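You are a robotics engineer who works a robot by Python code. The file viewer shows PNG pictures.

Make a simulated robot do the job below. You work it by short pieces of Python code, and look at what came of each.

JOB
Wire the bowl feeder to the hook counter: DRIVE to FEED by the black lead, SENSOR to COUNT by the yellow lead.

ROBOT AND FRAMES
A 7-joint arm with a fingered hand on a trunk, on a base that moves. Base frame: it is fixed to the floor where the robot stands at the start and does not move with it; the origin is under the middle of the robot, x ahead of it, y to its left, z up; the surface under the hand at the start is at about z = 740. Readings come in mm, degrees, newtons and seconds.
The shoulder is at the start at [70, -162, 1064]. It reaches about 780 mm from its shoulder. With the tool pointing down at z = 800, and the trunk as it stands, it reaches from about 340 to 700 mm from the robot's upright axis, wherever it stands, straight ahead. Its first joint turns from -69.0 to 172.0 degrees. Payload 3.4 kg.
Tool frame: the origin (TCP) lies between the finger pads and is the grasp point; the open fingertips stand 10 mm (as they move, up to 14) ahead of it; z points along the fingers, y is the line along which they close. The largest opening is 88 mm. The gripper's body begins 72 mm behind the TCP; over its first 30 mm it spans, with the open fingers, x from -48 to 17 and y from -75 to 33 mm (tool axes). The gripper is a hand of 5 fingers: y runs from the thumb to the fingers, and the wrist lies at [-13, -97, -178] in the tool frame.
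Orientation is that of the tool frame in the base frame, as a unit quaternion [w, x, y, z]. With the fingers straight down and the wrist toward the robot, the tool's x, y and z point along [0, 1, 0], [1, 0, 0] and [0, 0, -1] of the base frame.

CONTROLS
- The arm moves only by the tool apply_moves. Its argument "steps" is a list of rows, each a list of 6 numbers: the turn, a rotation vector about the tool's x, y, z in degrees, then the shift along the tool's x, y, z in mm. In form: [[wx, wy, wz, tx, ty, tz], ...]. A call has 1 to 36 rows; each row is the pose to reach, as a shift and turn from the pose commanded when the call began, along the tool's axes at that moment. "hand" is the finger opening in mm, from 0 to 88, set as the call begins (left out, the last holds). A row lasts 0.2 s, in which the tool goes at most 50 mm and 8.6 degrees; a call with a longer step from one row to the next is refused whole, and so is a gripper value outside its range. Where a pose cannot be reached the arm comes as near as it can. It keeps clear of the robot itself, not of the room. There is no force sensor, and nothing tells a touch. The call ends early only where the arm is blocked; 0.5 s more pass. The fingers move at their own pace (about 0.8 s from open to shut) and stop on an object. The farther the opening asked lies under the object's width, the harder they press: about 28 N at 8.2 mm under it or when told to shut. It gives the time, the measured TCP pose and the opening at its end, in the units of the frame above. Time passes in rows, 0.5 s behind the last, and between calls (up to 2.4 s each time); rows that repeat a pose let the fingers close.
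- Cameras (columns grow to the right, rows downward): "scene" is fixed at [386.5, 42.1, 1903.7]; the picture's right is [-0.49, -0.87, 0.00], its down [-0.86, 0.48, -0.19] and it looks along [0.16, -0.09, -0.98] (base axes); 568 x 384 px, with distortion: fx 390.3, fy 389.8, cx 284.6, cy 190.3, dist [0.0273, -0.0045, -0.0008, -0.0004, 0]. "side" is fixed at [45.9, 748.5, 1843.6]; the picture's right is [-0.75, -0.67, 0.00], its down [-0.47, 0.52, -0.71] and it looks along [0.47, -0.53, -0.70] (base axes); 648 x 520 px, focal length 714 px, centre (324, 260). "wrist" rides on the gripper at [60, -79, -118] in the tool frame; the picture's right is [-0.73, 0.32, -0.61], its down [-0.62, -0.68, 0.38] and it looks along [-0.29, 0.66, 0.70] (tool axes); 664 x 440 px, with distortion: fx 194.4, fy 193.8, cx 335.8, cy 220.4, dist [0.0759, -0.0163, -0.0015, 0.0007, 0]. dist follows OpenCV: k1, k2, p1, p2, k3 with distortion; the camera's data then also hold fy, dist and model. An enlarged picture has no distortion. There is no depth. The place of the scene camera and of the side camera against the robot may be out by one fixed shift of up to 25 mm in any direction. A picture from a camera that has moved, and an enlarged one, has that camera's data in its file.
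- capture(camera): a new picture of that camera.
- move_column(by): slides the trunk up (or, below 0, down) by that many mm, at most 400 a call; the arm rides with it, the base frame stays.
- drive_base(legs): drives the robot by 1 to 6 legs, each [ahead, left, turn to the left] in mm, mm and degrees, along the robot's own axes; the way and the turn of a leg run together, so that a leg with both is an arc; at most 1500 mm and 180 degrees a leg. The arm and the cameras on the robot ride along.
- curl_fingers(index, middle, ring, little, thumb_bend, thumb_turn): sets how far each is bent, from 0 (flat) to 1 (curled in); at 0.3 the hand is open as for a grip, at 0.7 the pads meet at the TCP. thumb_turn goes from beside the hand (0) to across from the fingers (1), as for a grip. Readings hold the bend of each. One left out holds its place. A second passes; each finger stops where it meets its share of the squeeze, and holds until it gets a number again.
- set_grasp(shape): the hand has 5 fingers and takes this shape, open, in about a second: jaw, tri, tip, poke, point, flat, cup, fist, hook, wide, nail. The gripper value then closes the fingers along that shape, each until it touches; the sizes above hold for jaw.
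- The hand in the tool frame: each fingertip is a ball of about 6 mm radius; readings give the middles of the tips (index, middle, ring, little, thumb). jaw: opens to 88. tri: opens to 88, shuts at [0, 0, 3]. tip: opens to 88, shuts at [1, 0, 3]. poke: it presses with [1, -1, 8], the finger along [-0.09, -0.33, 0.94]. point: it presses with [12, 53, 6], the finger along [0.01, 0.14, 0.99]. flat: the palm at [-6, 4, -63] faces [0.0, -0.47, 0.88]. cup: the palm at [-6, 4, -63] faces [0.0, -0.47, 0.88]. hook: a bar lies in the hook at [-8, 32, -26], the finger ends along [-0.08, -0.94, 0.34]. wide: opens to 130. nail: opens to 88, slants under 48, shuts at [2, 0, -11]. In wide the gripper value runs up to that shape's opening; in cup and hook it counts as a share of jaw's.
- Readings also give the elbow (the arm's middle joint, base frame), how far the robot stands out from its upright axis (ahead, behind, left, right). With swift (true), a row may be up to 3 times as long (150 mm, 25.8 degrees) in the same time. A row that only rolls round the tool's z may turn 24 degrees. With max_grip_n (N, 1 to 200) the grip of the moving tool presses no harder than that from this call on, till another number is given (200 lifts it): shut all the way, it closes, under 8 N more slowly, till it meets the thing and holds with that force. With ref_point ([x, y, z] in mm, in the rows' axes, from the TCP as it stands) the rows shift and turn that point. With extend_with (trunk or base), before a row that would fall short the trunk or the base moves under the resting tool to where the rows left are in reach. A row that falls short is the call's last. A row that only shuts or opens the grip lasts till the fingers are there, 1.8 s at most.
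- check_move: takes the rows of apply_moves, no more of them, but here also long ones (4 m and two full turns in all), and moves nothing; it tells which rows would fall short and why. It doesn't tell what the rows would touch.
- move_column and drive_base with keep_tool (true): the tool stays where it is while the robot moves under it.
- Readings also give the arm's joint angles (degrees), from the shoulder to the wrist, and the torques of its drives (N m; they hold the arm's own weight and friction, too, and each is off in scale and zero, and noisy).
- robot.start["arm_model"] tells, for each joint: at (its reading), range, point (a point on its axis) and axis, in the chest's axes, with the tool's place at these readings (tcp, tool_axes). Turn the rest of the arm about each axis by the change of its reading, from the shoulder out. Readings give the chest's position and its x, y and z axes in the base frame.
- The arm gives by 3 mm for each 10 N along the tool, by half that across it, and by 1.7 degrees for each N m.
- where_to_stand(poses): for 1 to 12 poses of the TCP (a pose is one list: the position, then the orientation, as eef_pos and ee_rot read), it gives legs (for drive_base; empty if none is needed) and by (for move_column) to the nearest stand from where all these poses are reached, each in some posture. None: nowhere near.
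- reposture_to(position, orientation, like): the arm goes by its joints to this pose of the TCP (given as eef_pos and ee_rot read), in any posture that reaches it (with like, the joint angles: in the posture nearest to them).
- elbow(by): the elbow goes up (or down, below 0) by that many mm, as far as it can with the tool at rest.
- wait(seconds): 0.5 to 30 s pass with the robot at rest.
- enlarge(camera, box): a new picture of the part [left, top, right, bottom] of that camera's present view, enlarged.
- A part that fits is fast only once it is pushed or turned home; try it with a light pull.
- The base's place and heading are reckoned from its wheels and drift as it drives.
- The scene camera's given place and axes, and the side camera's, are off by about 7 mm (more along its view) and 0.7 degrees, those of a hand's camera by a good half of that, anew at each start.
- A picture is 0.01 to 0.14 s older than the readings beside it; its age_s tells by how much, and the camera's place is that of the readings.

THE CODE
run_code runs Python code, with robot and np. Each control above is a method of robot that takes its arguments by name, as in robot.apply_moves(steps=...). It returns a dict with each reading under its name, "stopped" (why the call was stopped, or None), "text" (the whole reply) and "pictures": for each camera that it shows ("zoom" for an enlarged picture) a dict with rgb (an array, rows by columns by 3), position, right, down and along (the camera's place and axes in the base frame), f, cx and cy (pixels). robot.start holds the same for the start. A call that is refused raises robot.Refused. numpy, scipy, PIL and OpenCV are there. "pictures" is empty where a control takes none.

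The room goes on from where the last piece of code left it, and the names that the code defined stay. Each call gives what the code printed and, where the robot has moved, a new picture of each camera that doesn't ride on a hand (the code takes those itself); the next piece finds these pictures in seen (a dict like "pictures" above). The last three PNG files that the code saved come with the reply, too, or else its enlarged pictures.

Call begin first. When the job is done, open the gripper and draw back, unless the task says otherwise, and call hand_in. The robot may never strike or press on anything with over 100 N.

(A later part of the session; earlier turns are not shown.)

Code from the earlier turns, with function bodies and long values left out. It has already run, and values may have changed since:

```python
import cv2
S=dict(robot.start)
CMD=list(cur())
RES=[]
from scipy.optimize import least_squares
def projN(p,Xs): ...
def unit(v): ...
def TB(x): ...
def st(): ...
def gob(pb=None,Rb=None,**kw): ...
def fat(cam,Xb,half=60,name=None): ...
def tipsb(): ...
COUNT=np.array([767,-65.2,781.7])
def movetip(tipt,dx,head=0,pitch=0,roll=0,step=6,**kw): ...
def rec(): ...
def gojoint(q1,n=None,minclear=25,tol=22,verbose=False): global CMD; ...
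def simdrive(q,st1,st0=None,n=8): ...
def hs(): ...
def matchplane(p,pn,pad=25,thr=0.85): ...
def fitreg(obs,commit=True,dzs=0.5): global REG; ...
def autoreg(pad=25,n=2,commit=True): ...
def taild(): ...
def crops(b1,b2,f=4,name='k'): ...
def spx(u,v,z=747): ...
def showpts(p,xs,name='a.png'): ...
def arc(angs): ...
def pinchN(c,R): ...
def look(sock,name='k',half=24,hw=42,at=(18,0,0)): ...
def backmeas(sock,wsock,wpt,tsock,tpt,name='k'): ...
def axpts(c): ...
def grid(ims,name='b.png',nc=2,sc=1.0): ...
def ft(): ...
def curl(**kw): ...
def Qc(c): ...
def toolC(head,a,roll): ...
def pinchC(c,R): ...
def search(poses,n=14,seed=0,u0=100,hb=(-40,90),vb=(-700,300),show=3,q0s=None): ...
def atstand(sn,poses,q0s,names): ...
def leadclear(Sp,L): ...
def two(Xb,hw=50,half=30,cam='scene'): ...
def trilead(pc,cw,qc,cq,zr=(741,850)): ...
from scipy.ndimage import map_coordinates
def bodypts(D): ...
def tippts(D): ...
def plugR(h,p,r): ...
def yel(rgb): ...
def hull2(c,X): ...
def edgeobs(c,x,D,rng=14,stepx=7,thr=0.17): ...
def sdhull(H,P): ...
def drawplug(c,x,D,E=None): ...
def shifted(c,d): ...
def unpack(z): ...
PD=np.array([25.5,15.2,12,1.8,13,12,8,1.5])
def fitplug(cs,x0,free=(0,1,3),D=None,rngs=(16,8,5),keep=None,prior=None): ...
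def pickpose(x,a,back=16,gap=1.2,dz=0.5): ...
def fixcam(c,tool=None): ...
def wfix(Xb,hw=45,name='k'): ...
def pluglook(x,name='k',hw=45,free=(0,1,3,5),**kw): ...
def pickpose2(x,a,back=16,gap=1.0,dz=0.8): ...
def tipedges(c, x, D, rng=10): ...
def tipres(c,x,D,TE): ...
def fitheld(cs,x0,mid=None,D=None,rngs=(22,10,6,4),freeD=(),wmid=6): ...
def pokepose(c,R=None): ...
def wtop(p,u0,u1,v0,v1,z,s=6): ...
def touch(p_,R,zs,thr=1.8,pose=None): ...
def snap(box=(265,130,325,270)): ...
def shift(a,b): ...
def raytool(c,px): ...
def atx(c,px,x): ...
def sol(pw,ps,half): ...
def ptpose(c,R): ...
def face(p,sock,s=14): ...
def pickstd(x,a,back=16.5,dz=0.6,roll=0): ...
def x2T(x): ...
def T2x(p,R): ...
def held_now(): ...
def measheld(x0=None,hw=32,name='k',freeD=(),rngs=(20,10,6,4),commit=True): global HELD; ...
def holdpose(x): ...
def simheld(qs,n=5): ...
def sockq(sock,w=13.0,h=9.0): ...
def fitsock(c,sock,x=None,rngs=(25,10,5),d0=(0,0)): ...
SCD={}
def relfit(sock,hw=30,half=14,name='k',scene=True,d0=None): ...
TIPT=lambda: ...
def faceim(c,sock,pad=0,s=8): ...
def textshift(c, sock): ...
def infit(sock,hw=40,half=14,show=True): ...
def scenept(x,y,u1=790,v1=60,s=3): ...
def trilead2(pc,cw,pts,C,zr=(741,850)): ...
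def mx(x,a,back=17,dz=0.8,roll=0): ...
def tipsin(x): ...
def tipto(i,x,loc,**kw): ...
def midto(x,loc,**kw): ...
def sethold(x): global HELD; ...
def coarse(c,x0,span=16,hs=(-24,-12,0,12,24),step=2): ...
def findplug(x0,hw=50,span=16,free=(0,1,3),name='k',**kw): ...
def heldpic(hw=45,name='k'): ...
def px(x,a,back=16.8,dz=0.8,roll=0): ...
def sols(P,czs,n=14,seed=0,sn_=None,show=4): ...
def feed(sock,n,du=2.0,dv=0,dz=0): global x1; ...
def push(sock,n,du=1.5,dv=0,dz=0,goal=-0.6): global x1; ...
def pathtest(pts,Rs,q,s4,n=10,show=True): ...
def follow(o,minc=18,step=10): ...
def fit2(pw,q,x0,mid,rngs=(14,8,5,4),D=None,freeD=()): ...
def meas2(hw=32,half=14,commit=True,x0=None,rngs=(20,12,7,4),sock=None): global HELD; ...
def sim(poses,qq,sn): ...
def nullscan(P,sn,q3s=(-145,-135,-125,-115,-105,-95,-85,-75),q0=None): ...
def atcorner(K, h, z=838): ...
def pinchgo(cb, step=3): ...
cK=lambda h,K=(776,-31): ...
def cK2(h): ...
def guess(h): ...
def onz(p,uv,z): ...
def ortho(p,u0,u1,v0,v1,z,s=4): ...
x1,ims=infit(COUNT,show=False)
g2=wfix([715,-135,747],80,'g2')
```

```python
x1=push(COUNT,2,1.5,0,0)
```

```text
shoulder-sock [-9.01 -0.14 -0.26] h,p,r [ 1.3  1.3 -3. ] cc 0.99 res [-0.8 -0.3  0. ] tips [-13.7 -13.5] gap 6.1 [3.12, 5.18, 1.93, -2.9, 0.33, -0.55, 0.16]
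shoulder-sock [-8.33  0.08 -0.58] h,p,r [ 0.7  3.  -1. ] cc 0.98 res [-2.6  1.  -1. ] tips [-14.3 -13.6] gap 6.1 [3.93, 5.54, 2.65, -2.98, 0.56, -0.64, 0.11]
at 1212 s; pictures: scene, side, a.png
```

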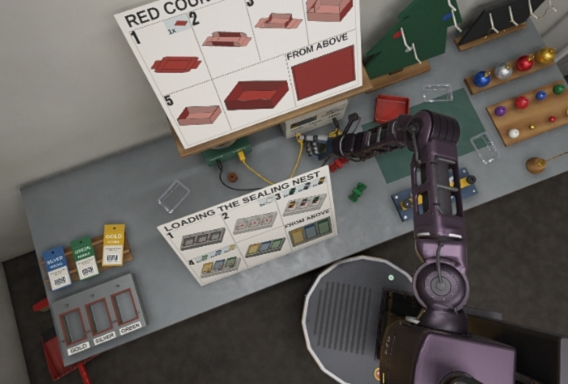

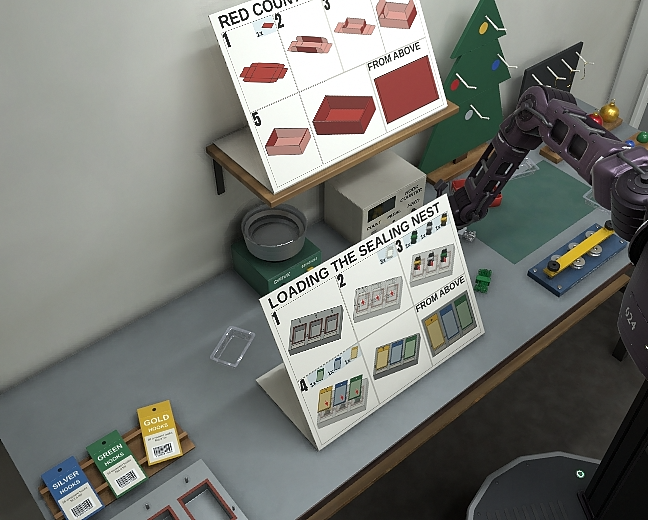

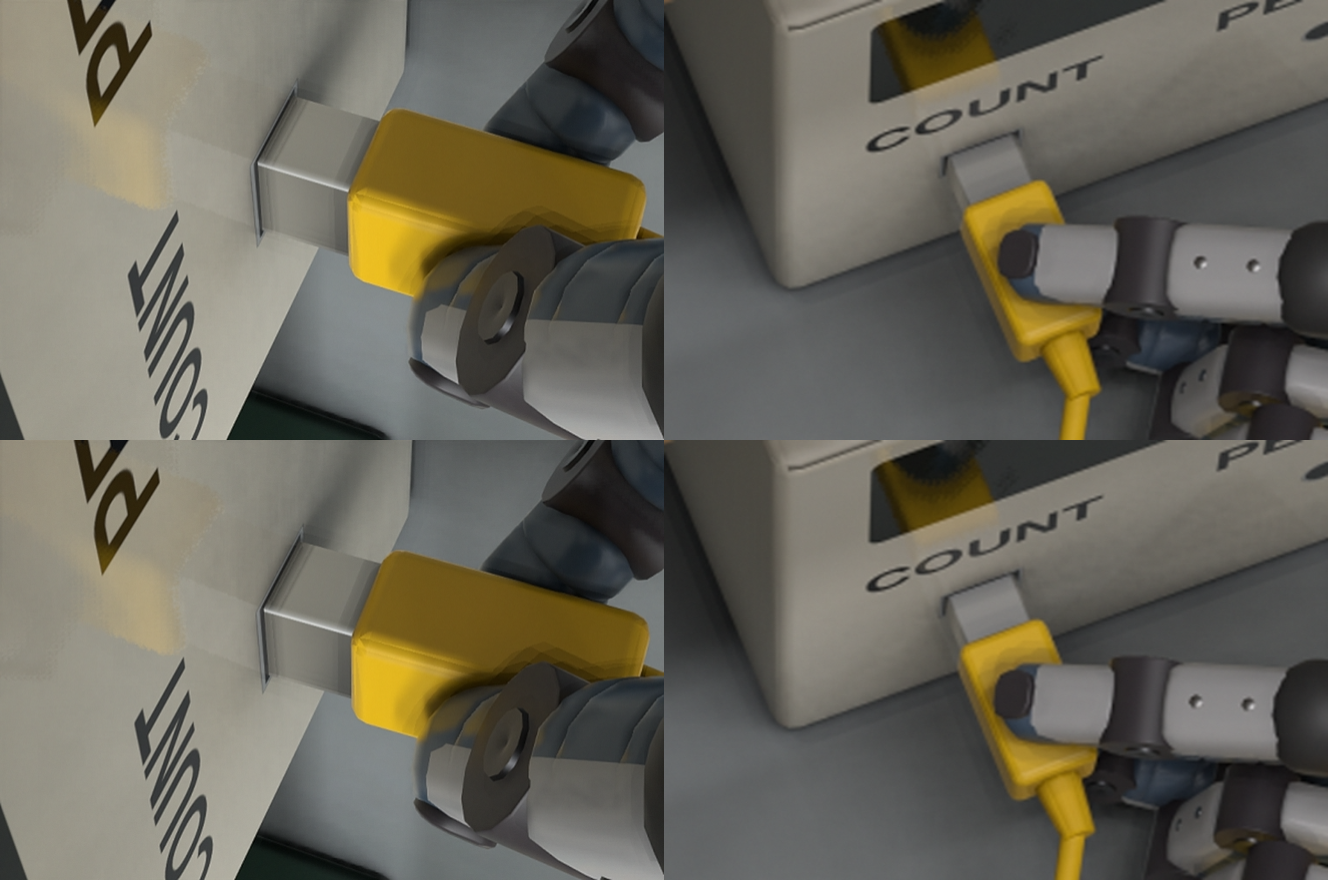

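```python
movetip(TIPT(),[-2.0,0.2,1.0],step=1.0,hold=1,check=False)
x1,ims=infit(COUNT,show=False)
z=wfix(np.array(COUNT)+[-4,0,0],16,'z');zs=fat('scene',np.array(COUNT)+[-5,0,0],7,'zs')
grid(ims[:2]+[z['rgb'],zs['rgb']],'a.png',2)
```

```text
shoulder-sock [-8.32  0.1  -0.37] h,p,r [-0.1  1.8 -3.6] cc 0.97 res [ 0.2 -0.5 -1.7] tips [-13.9 -14. ] gap 5.1 [4.02, 5.86, 2.45, -2.15, 0.37, -0.53, 0.01]
at 1212 s; pictures: scene, side, a.png
```

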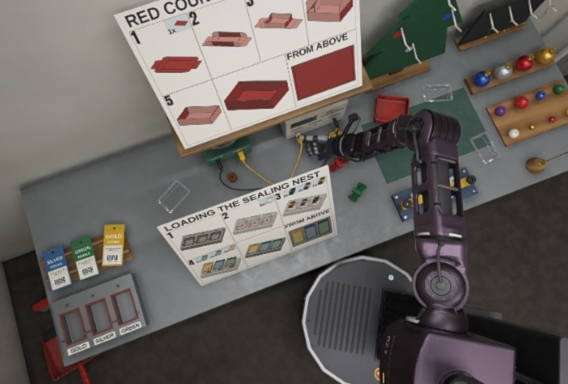

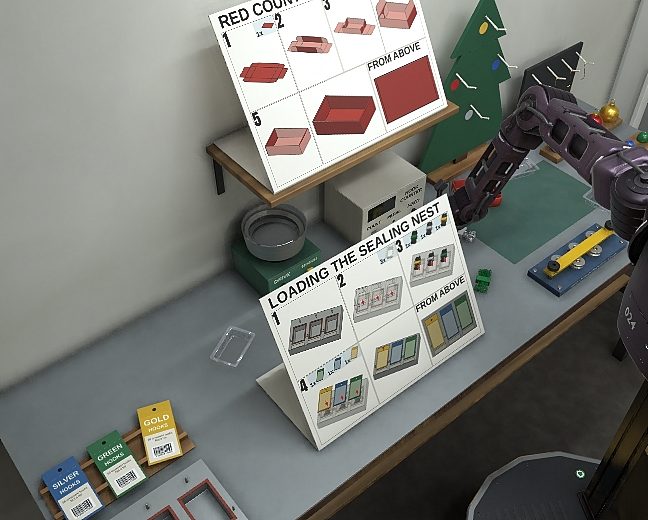

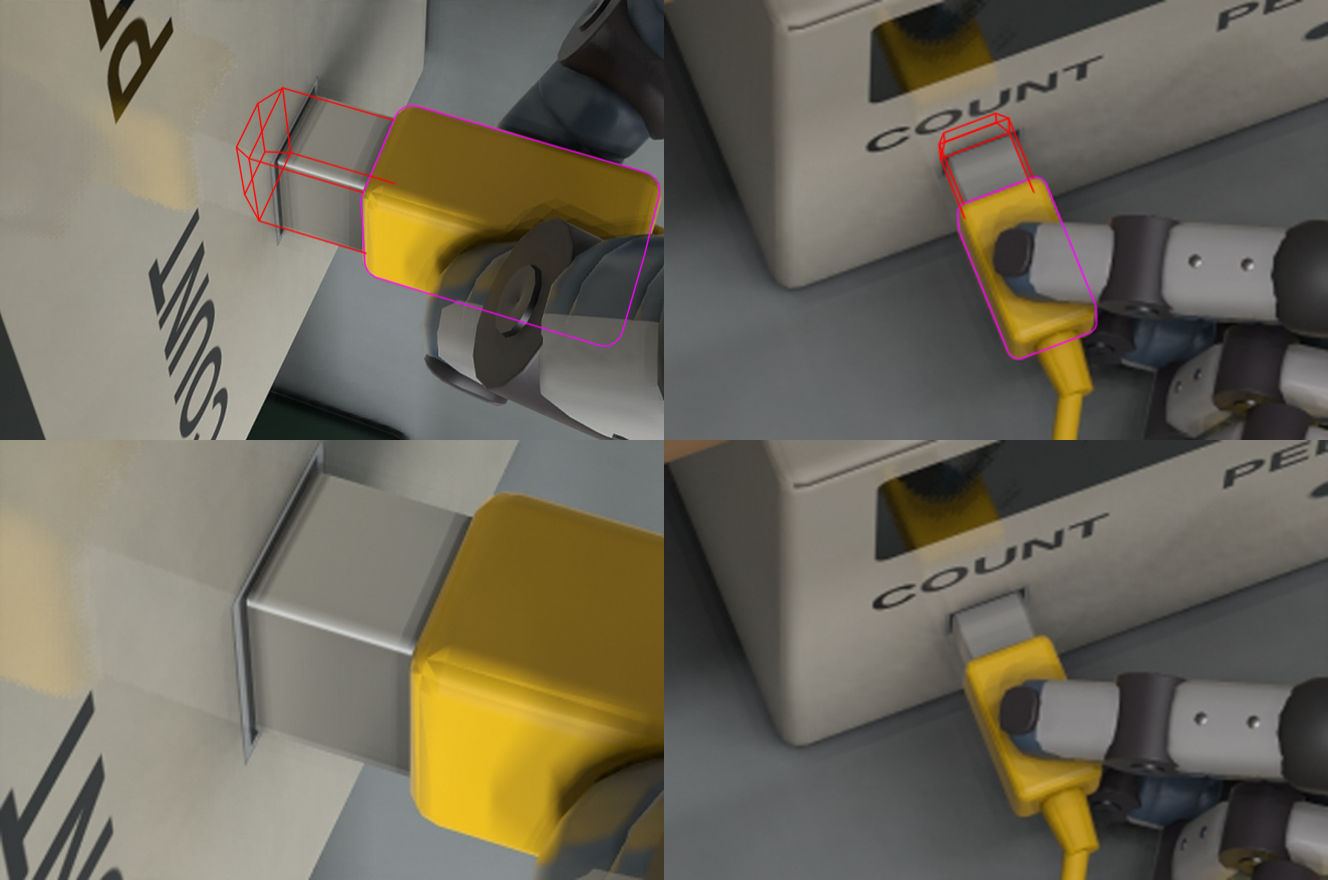

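```python
def tipedges2(c,x,D,rng,l0,l1):
    R=plugR(*x[3:6]);g=cv2.GaussianBlur(c['rgb'].astype(np.float32),(0,0),0.9);out=[];cam=R.T@(c['position']-x[:3]);l,w,t,_=D[4:8]
    if l1-l0<1: return np.zeros((0,4))
    for sy,sz in((1,1),(1,-1),(-1,-1),(-1,1)):
        if not(sy*cam[1]>w/2 or sz*cam[2]>t/2): continue
        A=np.array([[l0,sy*w/2,sz*t/2],[l1,sy*w/2,sz*t/2]]);e=projN(c,x[:3]+A@R.T)[0];tt=unit(e[1]-e[0]);n=np.array([tt[1],-tt[0]]);s=np.arange(-rng,rng+.01,.5)
        for k in np.linspace(0,1,8):
            m=e[0]+(e[1]-e[0])*k;P=m+s[:,None]*n
            y=np.array([map_coordinates(g[...,i],P[:,::-1].T,order=1) for i in range(3)]);d=np.linalg.norm(np.gradient(y,axis=1),axis=0);j=d.argmax()
            if d[j]>1 and 0<j<len(s)-1: out.append((sy,sz,*(m+n*s[j])))
    return np.array(out).reshape(-1,4)
def infit2(sock,x0=None,hw=40,show=True):
    p=wfix(np.array(sock)+[-6,0,3],hw,'k');sh,cc=textshift(p,sock);p=dict(p,position=p['position']+sh)
    q=fat('scene',np.array(sock)+[-14,0,0],14,'kt');q=shifted(q,SCD[tuple(sock)]*q['f']);ray_=unit(np.array(sock)+[0,0,15]-p['position'])
    x0=np.r_[x1[:3],0,0,180] if x0 is None else x0;v=np.r_[x0,0];P=bodypts(PD)
    for rng in(14,8,5,4):
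        cs=[dict(p,position=p['position']+ray_*v[6]),q];E=[edgeobs(c,v[:6],PD,rng) for c in cs];ex=sock[0]-v[0]
        E=[e[(((e-projN(c,v[:3])[0])@unit(projN(c,v[:3]-[10,0,0])[0]-projN(c,v[:3])[0]))>-99)] for c,e in zip(cs,E)]
        TE=[tipedges2(c,v[:6],PD,rng,3.2,ex-1.0) for c in cs]
        def f(w):
            y=w[:6];R=plugR(*y[3:]);cs=[dict(p,position=p['position']+ray_*w[6]),q]
            return np.concatenate([sdhull(hull2(c,y[:3]+P@R.T),e) for c,e in zip(cs,E)]+[tipres(c,y,PD,te) for c,te in zip(cs,TE) if len(te)]+[(y-x0)*0.1,w[6:]*0.5])
        v=least_squares(f,v,loss='cauchy',f_scale=max(.8,rng/6)).x
    x=v[:6];cs=[dict(p,position=p['position']+ray_*v[6]),q];off=sh+ray_*v[6]
    print('shoulder-sock',np.round(x[:3]-sock,2),'h,p,r',np.round([x[3],x[4],x[5]%360-180],1),'cc %.2f'%cc,'res',np.round(RES[-1][:3],1),'off',np.round(off,1),'tips',np.round((tipsb()[[0,4]]+off-x[:3])@plugR(*x[3:]),1).ravel(),S['joint torques'])
    ims=[drawplug(c,x,PD,np.vstack([e,te[:,2:]])) for c,e,te in zip(cs,E,TE)]+[p['rgb'],q['rgb']]
    if show: grid(ims,'a.png',2)
    return x,ims
x1,ims=infit2(COUNT)
```

```text
shoulder-sock [-8.26  0.12 -0.41] h,p,r [-0.2  1.4 -2.3] cc 0.97 res [ 0.2 -0.5 -1.7] off [-1.   2.   1.2] tips [-14.   -0.1   9.3 -14.2  -0.   -7.8] [4.02, 5.86, 2.45, -2.15, 0.37, -0.53, 0.01]
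at 1212 s; pictures: a.png
```

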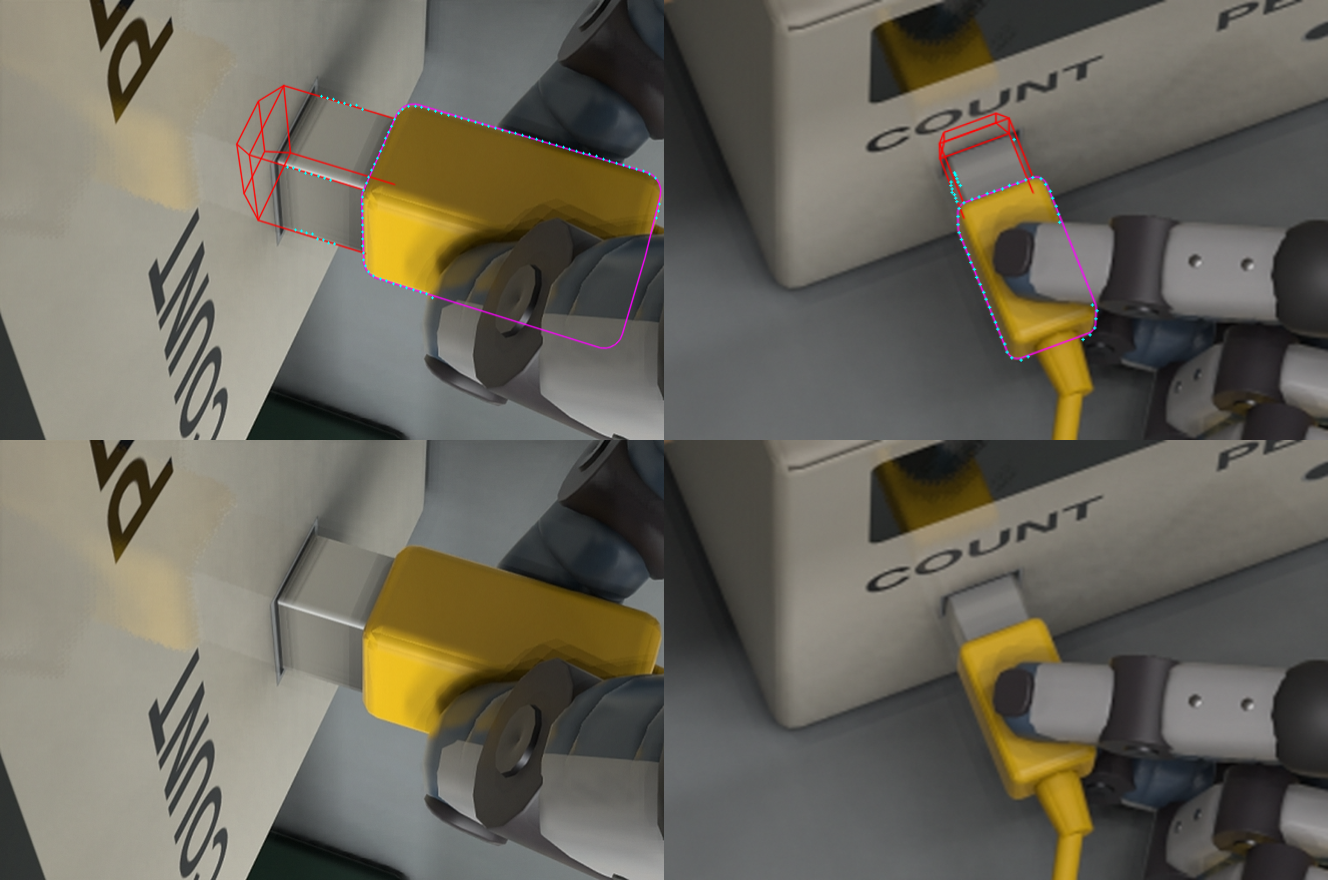

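```python
def push2(sock,moves):
    global x1
    out=[]
    for d in moves:
        movetip(TIPT(),d,step=1.5,hold=1,check=False);x1,ims=infit2(sock,show=False);out+=ims[2:]
        if abs(x1[4])>3.5 or abs(x1[3])>4 or RES[-1][0]<-6: print('halt');break
    grid(out[-4:],'a.png',2)
push2(COUNT,[[0.3,0,0.8],[1.5,0,0],[1.5,0,0]])
```

```text
shoulder-sock [-8.02  0.02  0.17] h,p,r [ 0.2 -0.8 -1.5] cc 0.99 res [-1.  -0.1 -1.9] off [0.  2.  1.6] tips [-13.8  -0.4   9.4 -14.2   0.4  -8.3] [4.12, 5.92, 2.74, -2.47, 0.29, -0.63, 0.06]
shoulder-sock [-7.24 -0.11  0.18] h,p,r [ 1.  -1.7 -1.3] cc 0.97 res [-2.1 -0.3 -0.6] off [0.3 2.1 0.6] tips [-13.7  -0.4   9.4 -14.4   0.3  -8.3] [3.48, 5.08, 2.61, -2.74, 0.44, -0.74, 0.13]
shoulder-sock [-6.3  -0.14  0.3 ] h,p,r [ 1.1 -2.1 -1.9] cc 0.95 res [-1.4 -0.  -1. ] off [-0.5  1.6  1.3] tips [-13.3  -0.4   9.3 -14.5   0.1  -7.3] [3.9, 5.54, 3.44, -3.55, 0.56, -0.91, 0.17]
at 1214 s; pictures: scene, side, a.png
```

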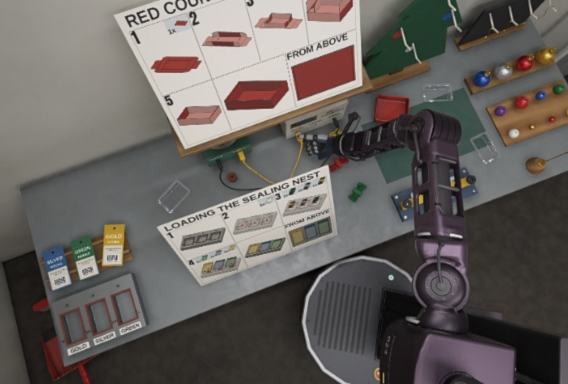

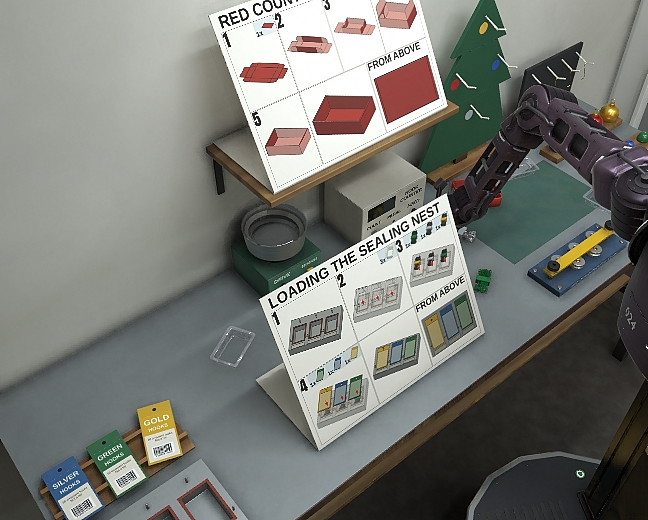

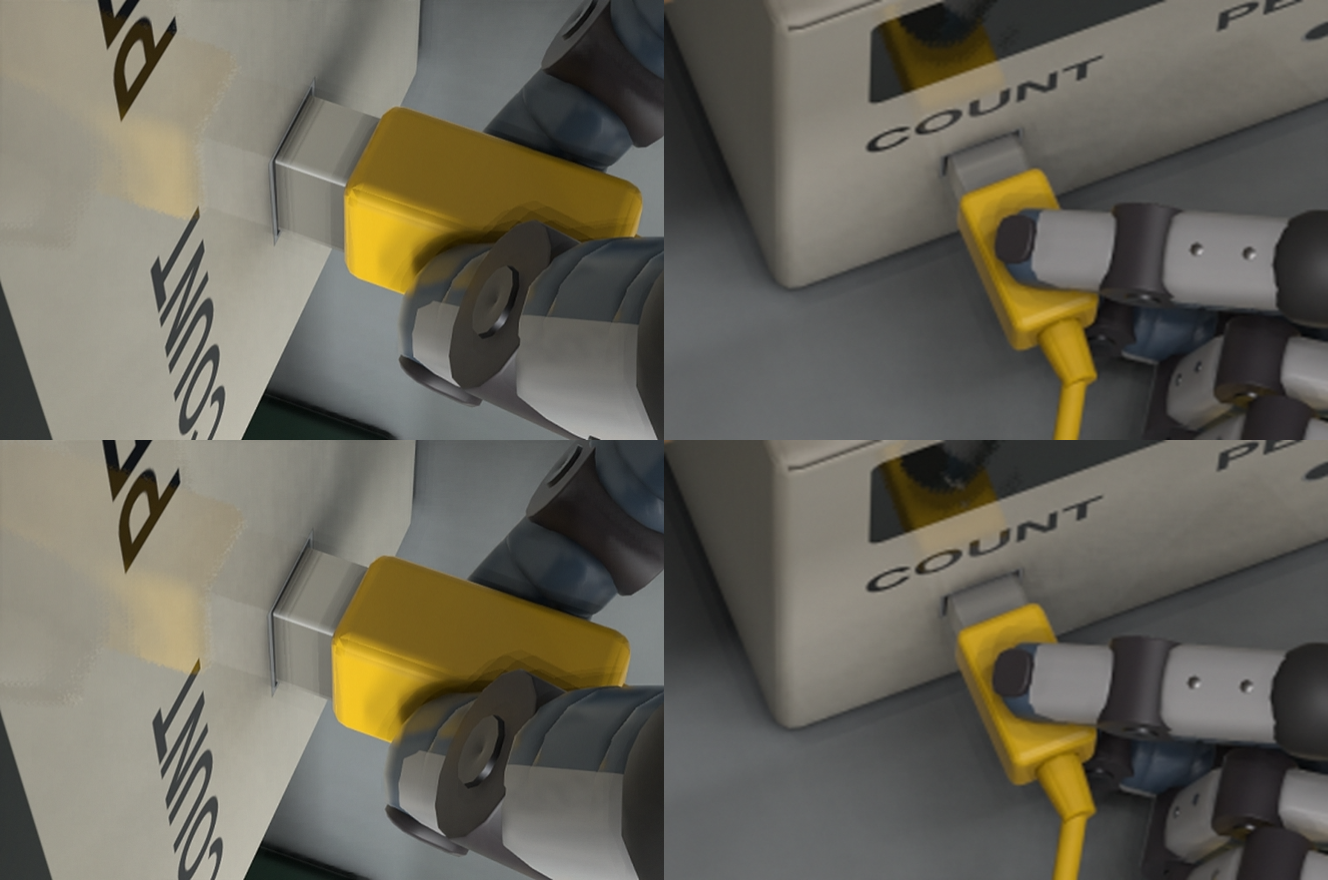

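```python
push2(COUNT,[[1.3,0.3,-0.5],[1.4,0.2,0],[1.4,0,0]])
```

```text
shoulder-sock [-5.91 -0.07  0.2 ] h,p,r [ 0.7 -1.7 -1.8] cc 0.98 res [-1.9 -0.5  0.5] off [-0.9  2.   0.1] tips [-13.2  -0.4   9.3 -14.3   0.   -7.3] [3.92, 5.64, 3.33, -3.85, 0.72, -0.95, 0.14]
shoulder-sock [-5.3   0.07  0.01] h,p,r [-0.  -0.8 -1.8] cc 0.97 res [-3.9  0.3 -0.4] off [0.6 1.4 0.6] tips [-13.2  -0.3   9.3 -14.1   0.2  -7.3] [4.31, 5.73, 2.64, -4.35, 0.79, -0.87, 0.22]
shoulder-sock [-5.01  0.16  0.17] h,p,r [-0.6 -0.7 -2.1] cc 0.97 res [-4.8  0.8 -0.1] off [0.6 1.1 0.6] tips [-12.8  -0.8  11.  -15.1   0.3  -8.9] [5.41, 6.29, 3.56, -4.67, 0.78, -0.94, 0.2]
at 1216 s; pictures: scene, side, a.png
```

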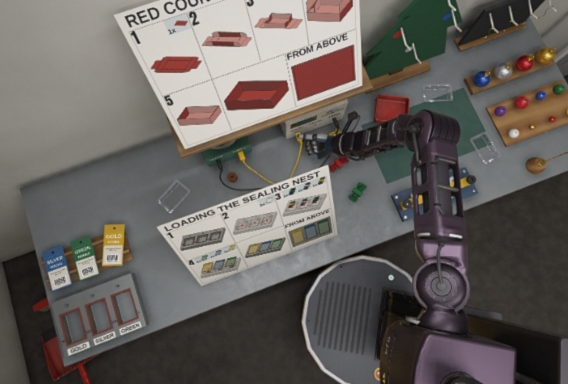

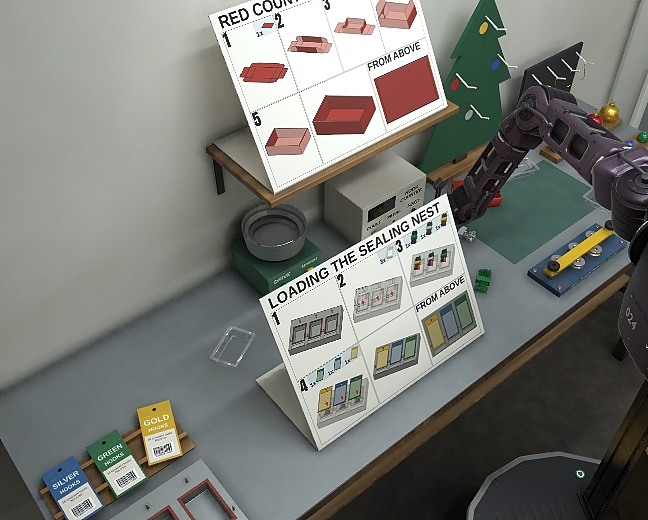

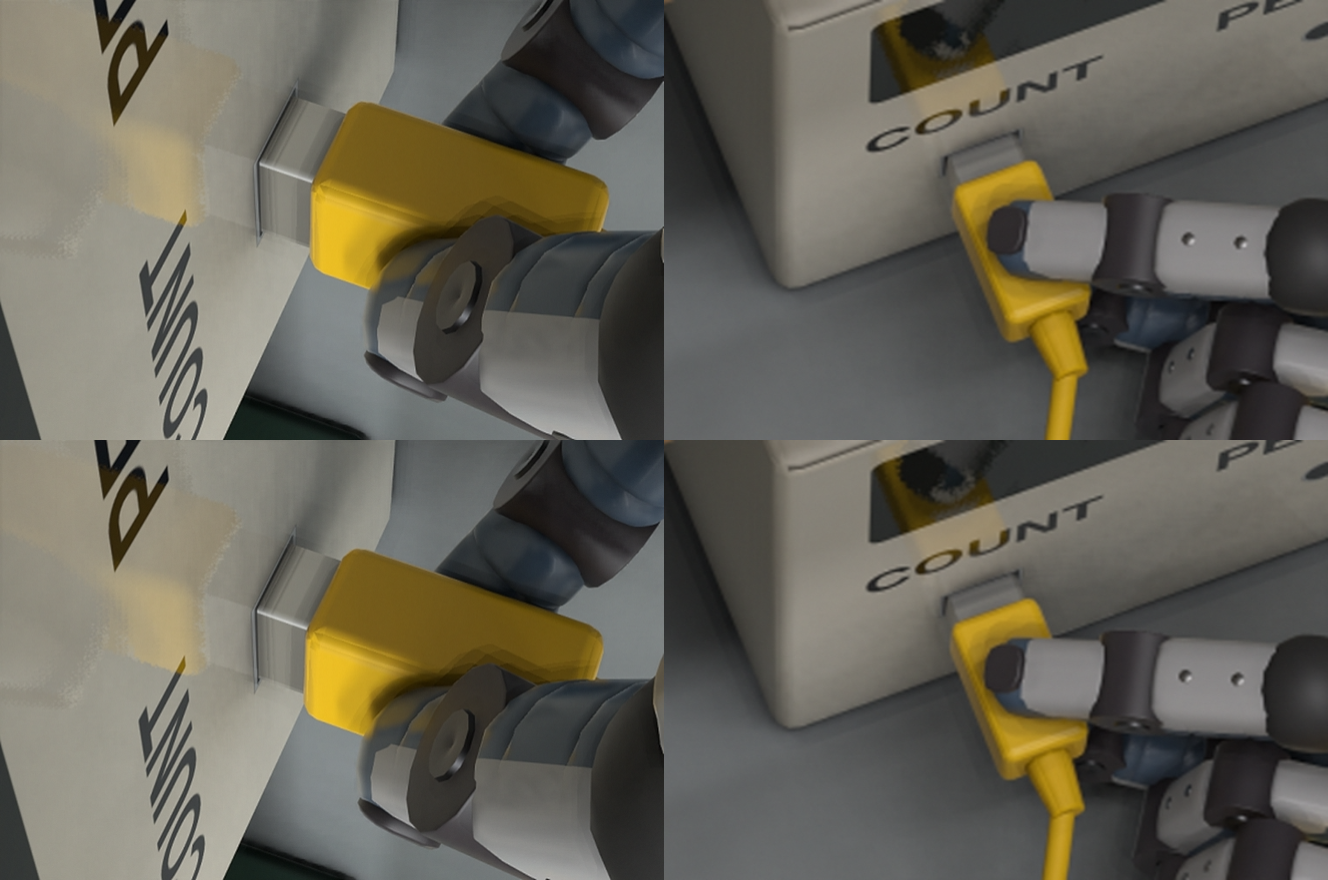

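```python
def push2(sock,moves,lim=-7.5):
    global x1
    out=[]
    for d in moves:
        movetip(TIPT(),d,step=1.5,hold=1,check=False);x1,ims=infit2(sock,show=False);out+=ims[2:]
        if abs(x1[4])>3.5 or abs(x1[3])>4 or RES[-1][0]<lim or x1[0]-sock[0]>-1.2: print('halt');break
    grid(out[-4:],'a.png',2)
push2(COUNT,[[1.3,0,0],[1.3,0,0],[1.3,0,0]])
```

```text
shoulder-sock [-4.67 -0.08  0.09] h,p,r [ 0.6 -0.7 -1.4] cc 0.96 res [-5.3 -0.5 -0.3] off [0.1 1.9 1.2] tips [-12.4  -0.1   9.8 -14.5   1.1  -8.5] [5.7, 5.88, 4.41, -5.18, 0.97, -1.04, 0.24]
shoulder-sock [-4.32  0.05 -0.05] h,p,r [-0.1  0.  -1.3] cc 0.97 res [-6.2 -0.1 -0.6] off [0.3 1.8 1.1] tips [-12.3  -0.    9.8 -14.2   1.2  -8.5] [5.43, 5.92, 3.91, -5.31, 1.12, -1.08, 0.22]
shoulder-sock [-3.87  0.01  0.05] h,p,r [ 0.3 -0.4 -1.6] cc 0.96 res [-6.4  0.6 -0.3] off [-0.   1.1  1. ] tips [-12.   -0.2   9.9 -14.    1.1  -8.4] [5.78, 7.09, 4.25, -5.77, 1.26, -1.16, 0.28]
at 1217 s; pictures: scene, side, a.png
```

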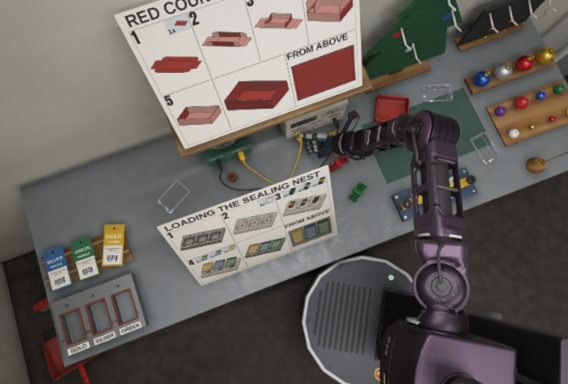

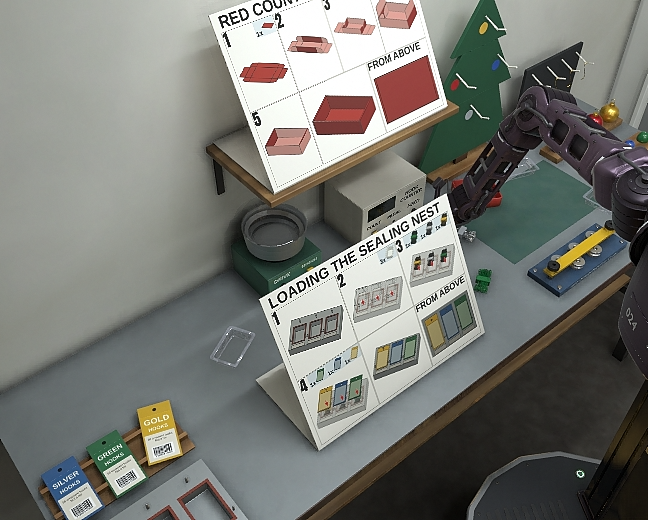

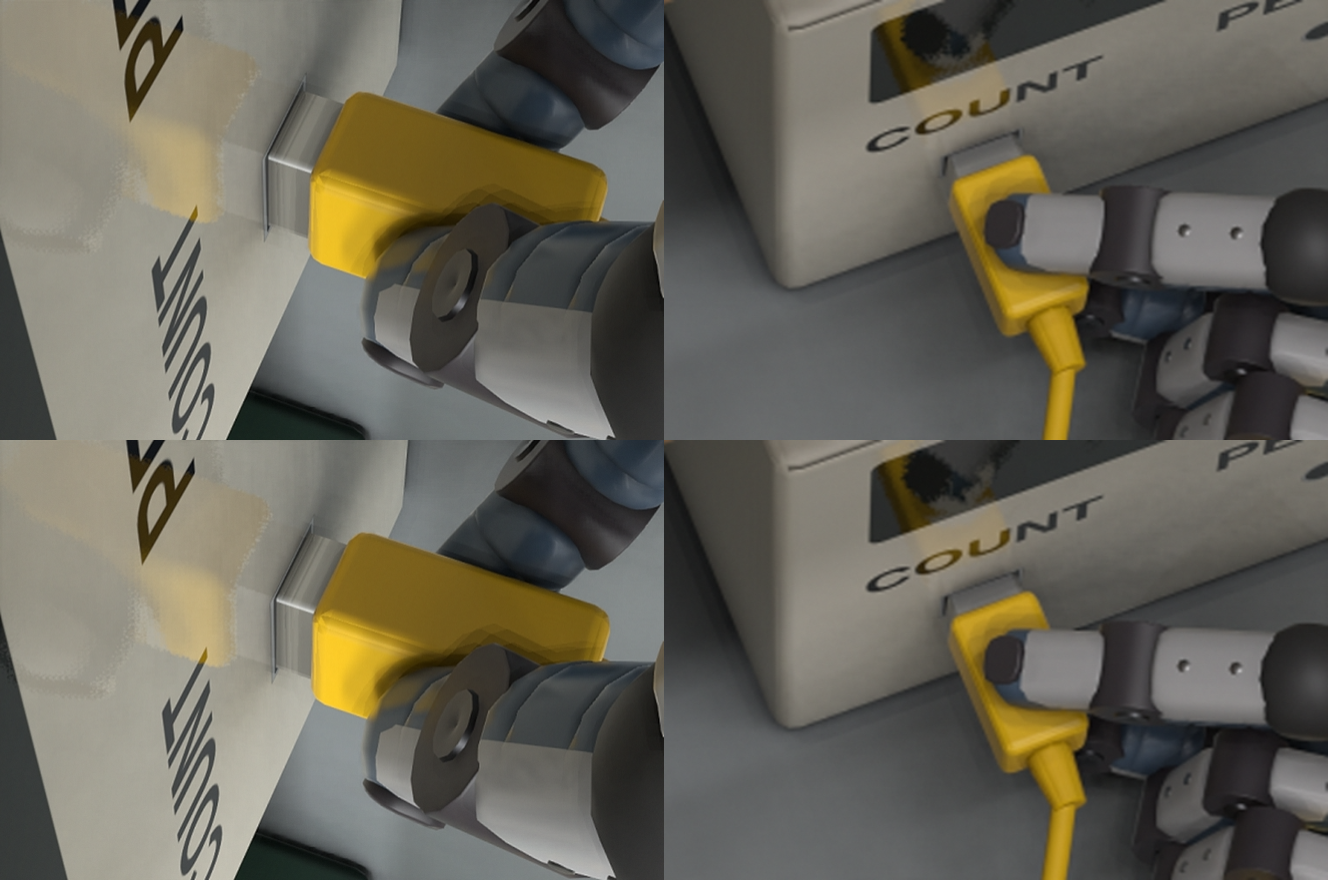

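```python
push2(COUNT,[[1.2,0,0],[1.2,0,0]],lim=-8.5);st()
```

```text
shoulder-sock [-0.25  0.14  0.07] h,p,r [-0.7 -0.5 -1.9] cc 0.95 res [-4.3 -0.3  0. ] off [-0.3  2.8  0.3] tips [-12.5  -0.9  10.3 -14.5   0.5  -8. ] [5.78, 6.72, 4.15, -4.71, 0.93, -0.9, 0.19]
halt
tcp [751.3 -68.9 779.2] res [-4.3 -0.3  0.   0.   0.1  0.2] w 4.3 J [  73   86 -141   83  -89  -31    7] elbow [ 550. -272. 1115.] cz 1148.3 | arm [(14.2, 'counter', 2), (48.8, 'red', 0)] hand [(-3.6, 'gold', 4), (1.7, 'table', 2)]
at 1218 s; pictures: scene, side, a.png
```

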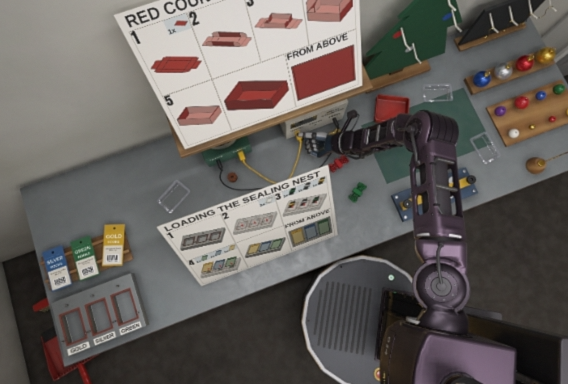

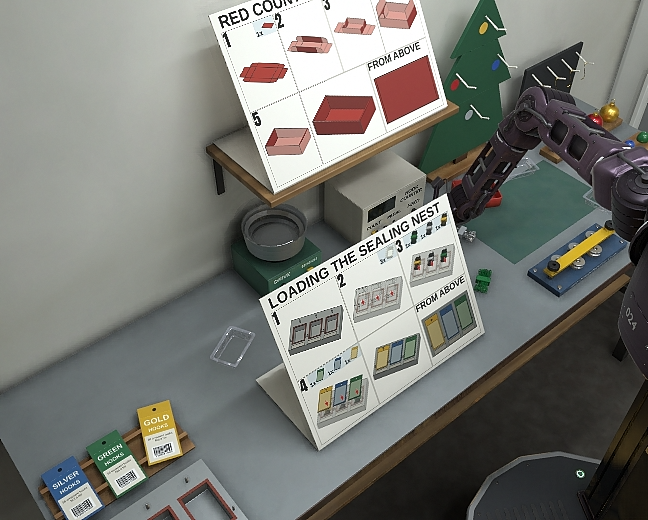

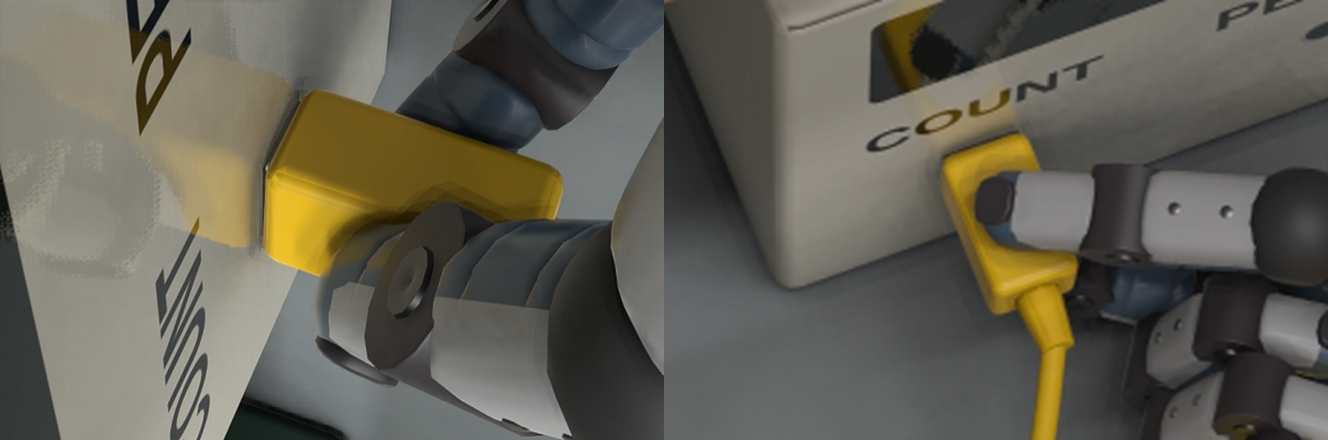

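```python
out=[]
def zz():
    global x1
    x1,ims=infit2(COUNT,show=False);out.append(wfix(np.array(COUNT)+[-3,0,0],16,'z')['rgb'])
movetip(TIPT(),[1.5,0,0],step=1.5,hold=1,check=False);zz()
movetip(TIPT(),[-6.0,0,0],step=2,hold=1,check=False);zz()
movetip(TIPT(),[-2.0,0,0],step=1,hold=1,check=False);zz()
grid(out,'a.png',2)
```

```text
shoulder-sock [0.12 0.06 0.04] h,p,r [-0.2 -0.3 -1.5] cc 0.94 res [-4.8  0.5  0.4] off [-0.5  1.5 -0. ] tips [-12.2  -0.5  10.1 -14.1   0.8  -8.2] [5.88, 7.16, 4.13, -5.5, 1.08, -0.95, 0.27]
shoulder-sock [0.16 0.05 0.09] h,p,r [-0.  -0.1 -1.7] cc 0.94 res [ 0.3  0.7 -0.4] off [-0.7  0.9  0.8] tips [-13.4  -0.8  10.1 -14.6   0.9  -9.4] [3.92, 6.28, 3.08, -2.5, 0.54, -0.65, 0.06]
shoulder-sock [0.18 0.05 0.14] h,p,r [ 0.  -0.6 -1.2] cc 0.95 res [ 1.2 -0.5 -0.8] off [-0.8  1.8  1.5] tips [-14.4  -0.6  10.  -14.6  -0.5  -9.5] [3.41, 5.65, 2.2, -1.02, 0.03, -0.51, -0.05]
at 1221 s; pictures: scene, side, a.png
```

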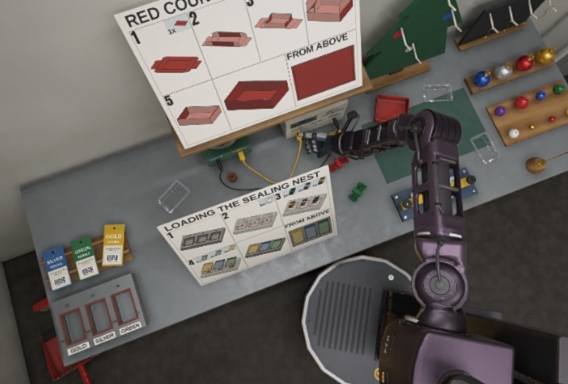

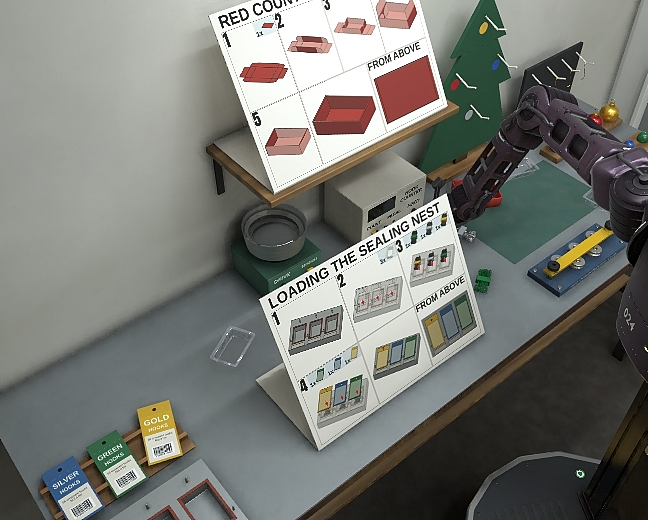

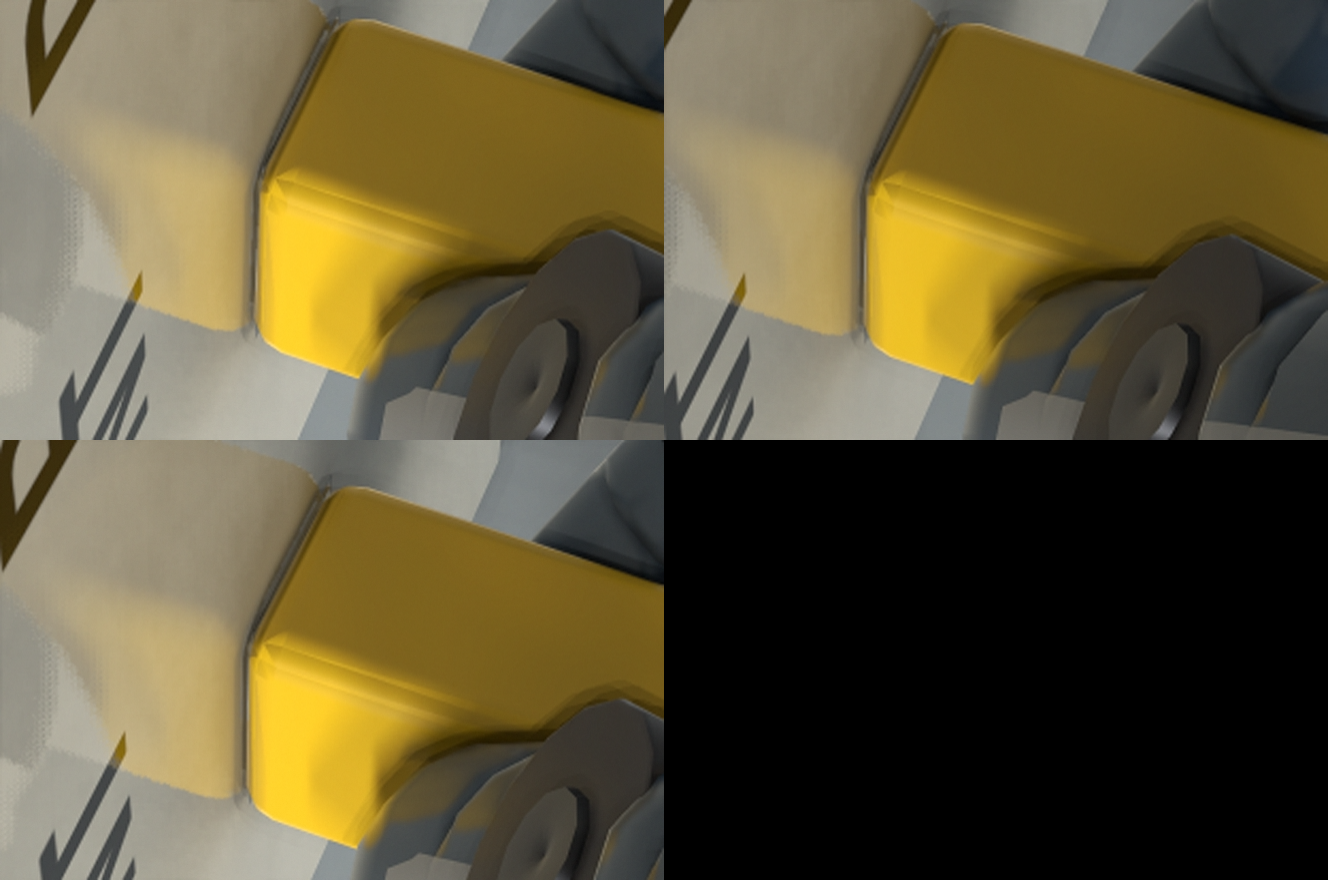

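```python
out=[]
movetip(TIPT(),[-1.5,0,0],step=1,hold=1,check=False);zz()
movetip(TIPT(),[7.5,0,0],step=2,hold=1,check=False);zz()
movetip(TIPT(),[-4.8,0,0],step=2,hold=1,check=False);zz()
g2=wfix([715,-150,747],110,'g2')
grid(out+[ortho(g2,670,760,-215,-90,747,5)],'a.png',2);st()
```

```text
shoulder-sock [0.17 0.07 0.31] h,p,r [-0.4 -1.  -1.6] cc 0.95 res [ 2.2 -0.2 -0.6] off [-0.8  2.3  1.4] tips [-14.9  -1.4  10.2 -13.9  -0.1  -8.5] [3.1, 4.55, 1.89, -0.36, -0.23, -0.61, -0.02]
shoulder-sock [0.14 0.08 0.17] h,p,r [-0.1 -0.6 -1.7] cc 0.95 res [-4.   0.5  0.6] off [ 0.   1.8 -0.4] tips [-13.   -0.7  10.1 -13.7   1.5  -8. ] [4.01, 6.05, 3.14, -4.41, 0.77, -0.72, 0.19]
shoulder-sock [0.15 0.08 0.16] h,p,r [ 0.1 -0.4 -1.6] cc 0.96 res [-0.2 -1.1 -0.4] off [0.  3.  0.6] tips [-13.9  -0.9  10.  -13.   -0.   -8.8] [2.28, 4.7, 1.05, -1.31, 0.03, -0.4, 0.0]
tcp [750.3 -69.2 778.8] res [-0.2 -1.1 -0.4  0.1 -0.1  0.1] w 4.3 J [  72   87 -139   85  -88  -30    5] elbow [ 549. -277. 1113.] cz 1145.0 | arm [(16.4, 'counter', 2), (47.7, 'red', 0)] hand [(-4.3, 'gold', 4), (1.1, 'table', 2)]
at 1224 s; pictures: scene, side, a.png
```

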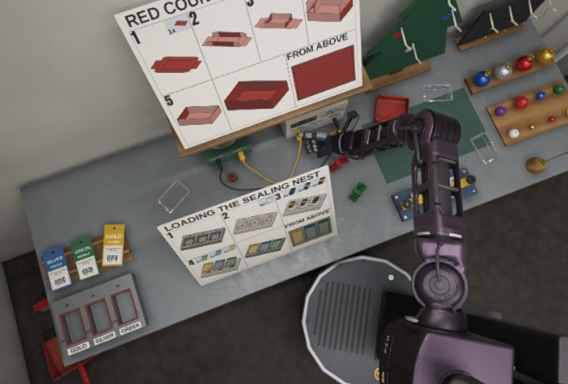

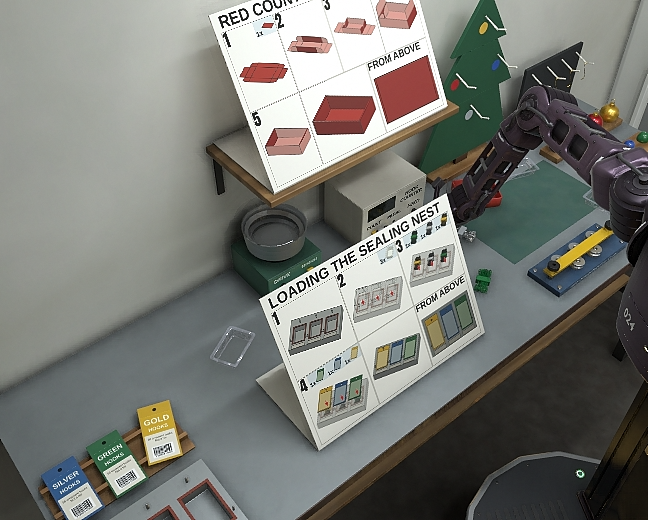

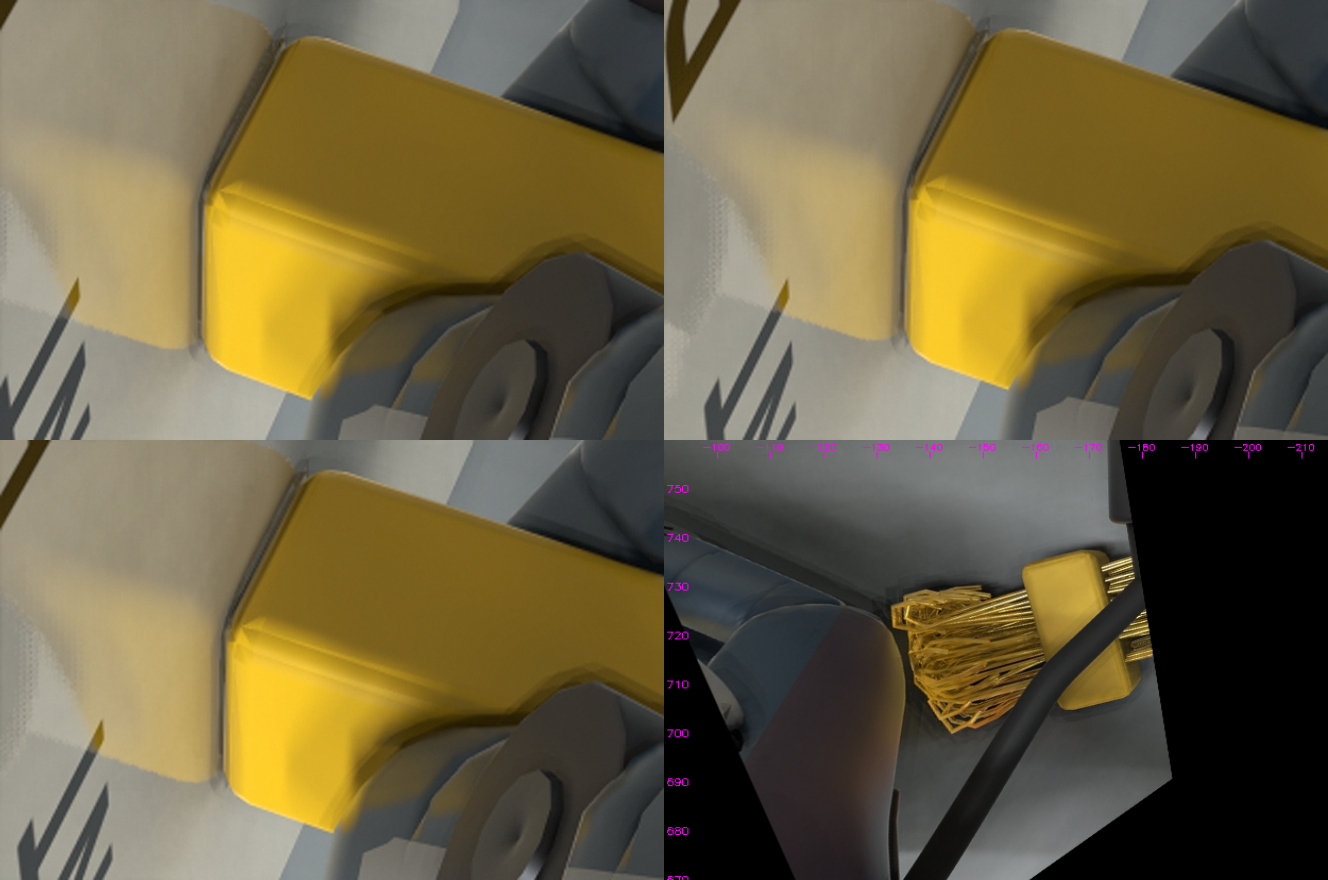

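```python
gob(TB(CMD[0])+[0,0,0.8],hand=17,hold=4,check=False);st();print(np.round(tipsb()[[0,4]],1),S['joint torques'])
out=[wfix(np.array(COUNT)+[-14,0,0],40,'z')['rgb'],fat('scene',np.array(COUNT)+[-25,0,0],18)['rgb']]
grid(out,'a.png',2)
```

```text
tcp [749.3 -67.  779.6] res [-0.9  1.2 -0.4  0.   0.1  0.2] w 16.8 J [  72   87 -139   85  -88  -30    5] elbow [ 549. -279. 1114.] cz 1145.1 | arm [(17.1, 'counter', 2), (49.1, 'red', 0)] hand [(-3.0, 'gold', 4), (0.9, 'table', 2)]
[[751.9 -63.  764.2]
 [751.6 -64.9 795.4]] [3.1, 5.21, 2.08, -1.68, 0.14, -0.54, -0.04]
at 1226 s; pictures: scene, side, a.png
```

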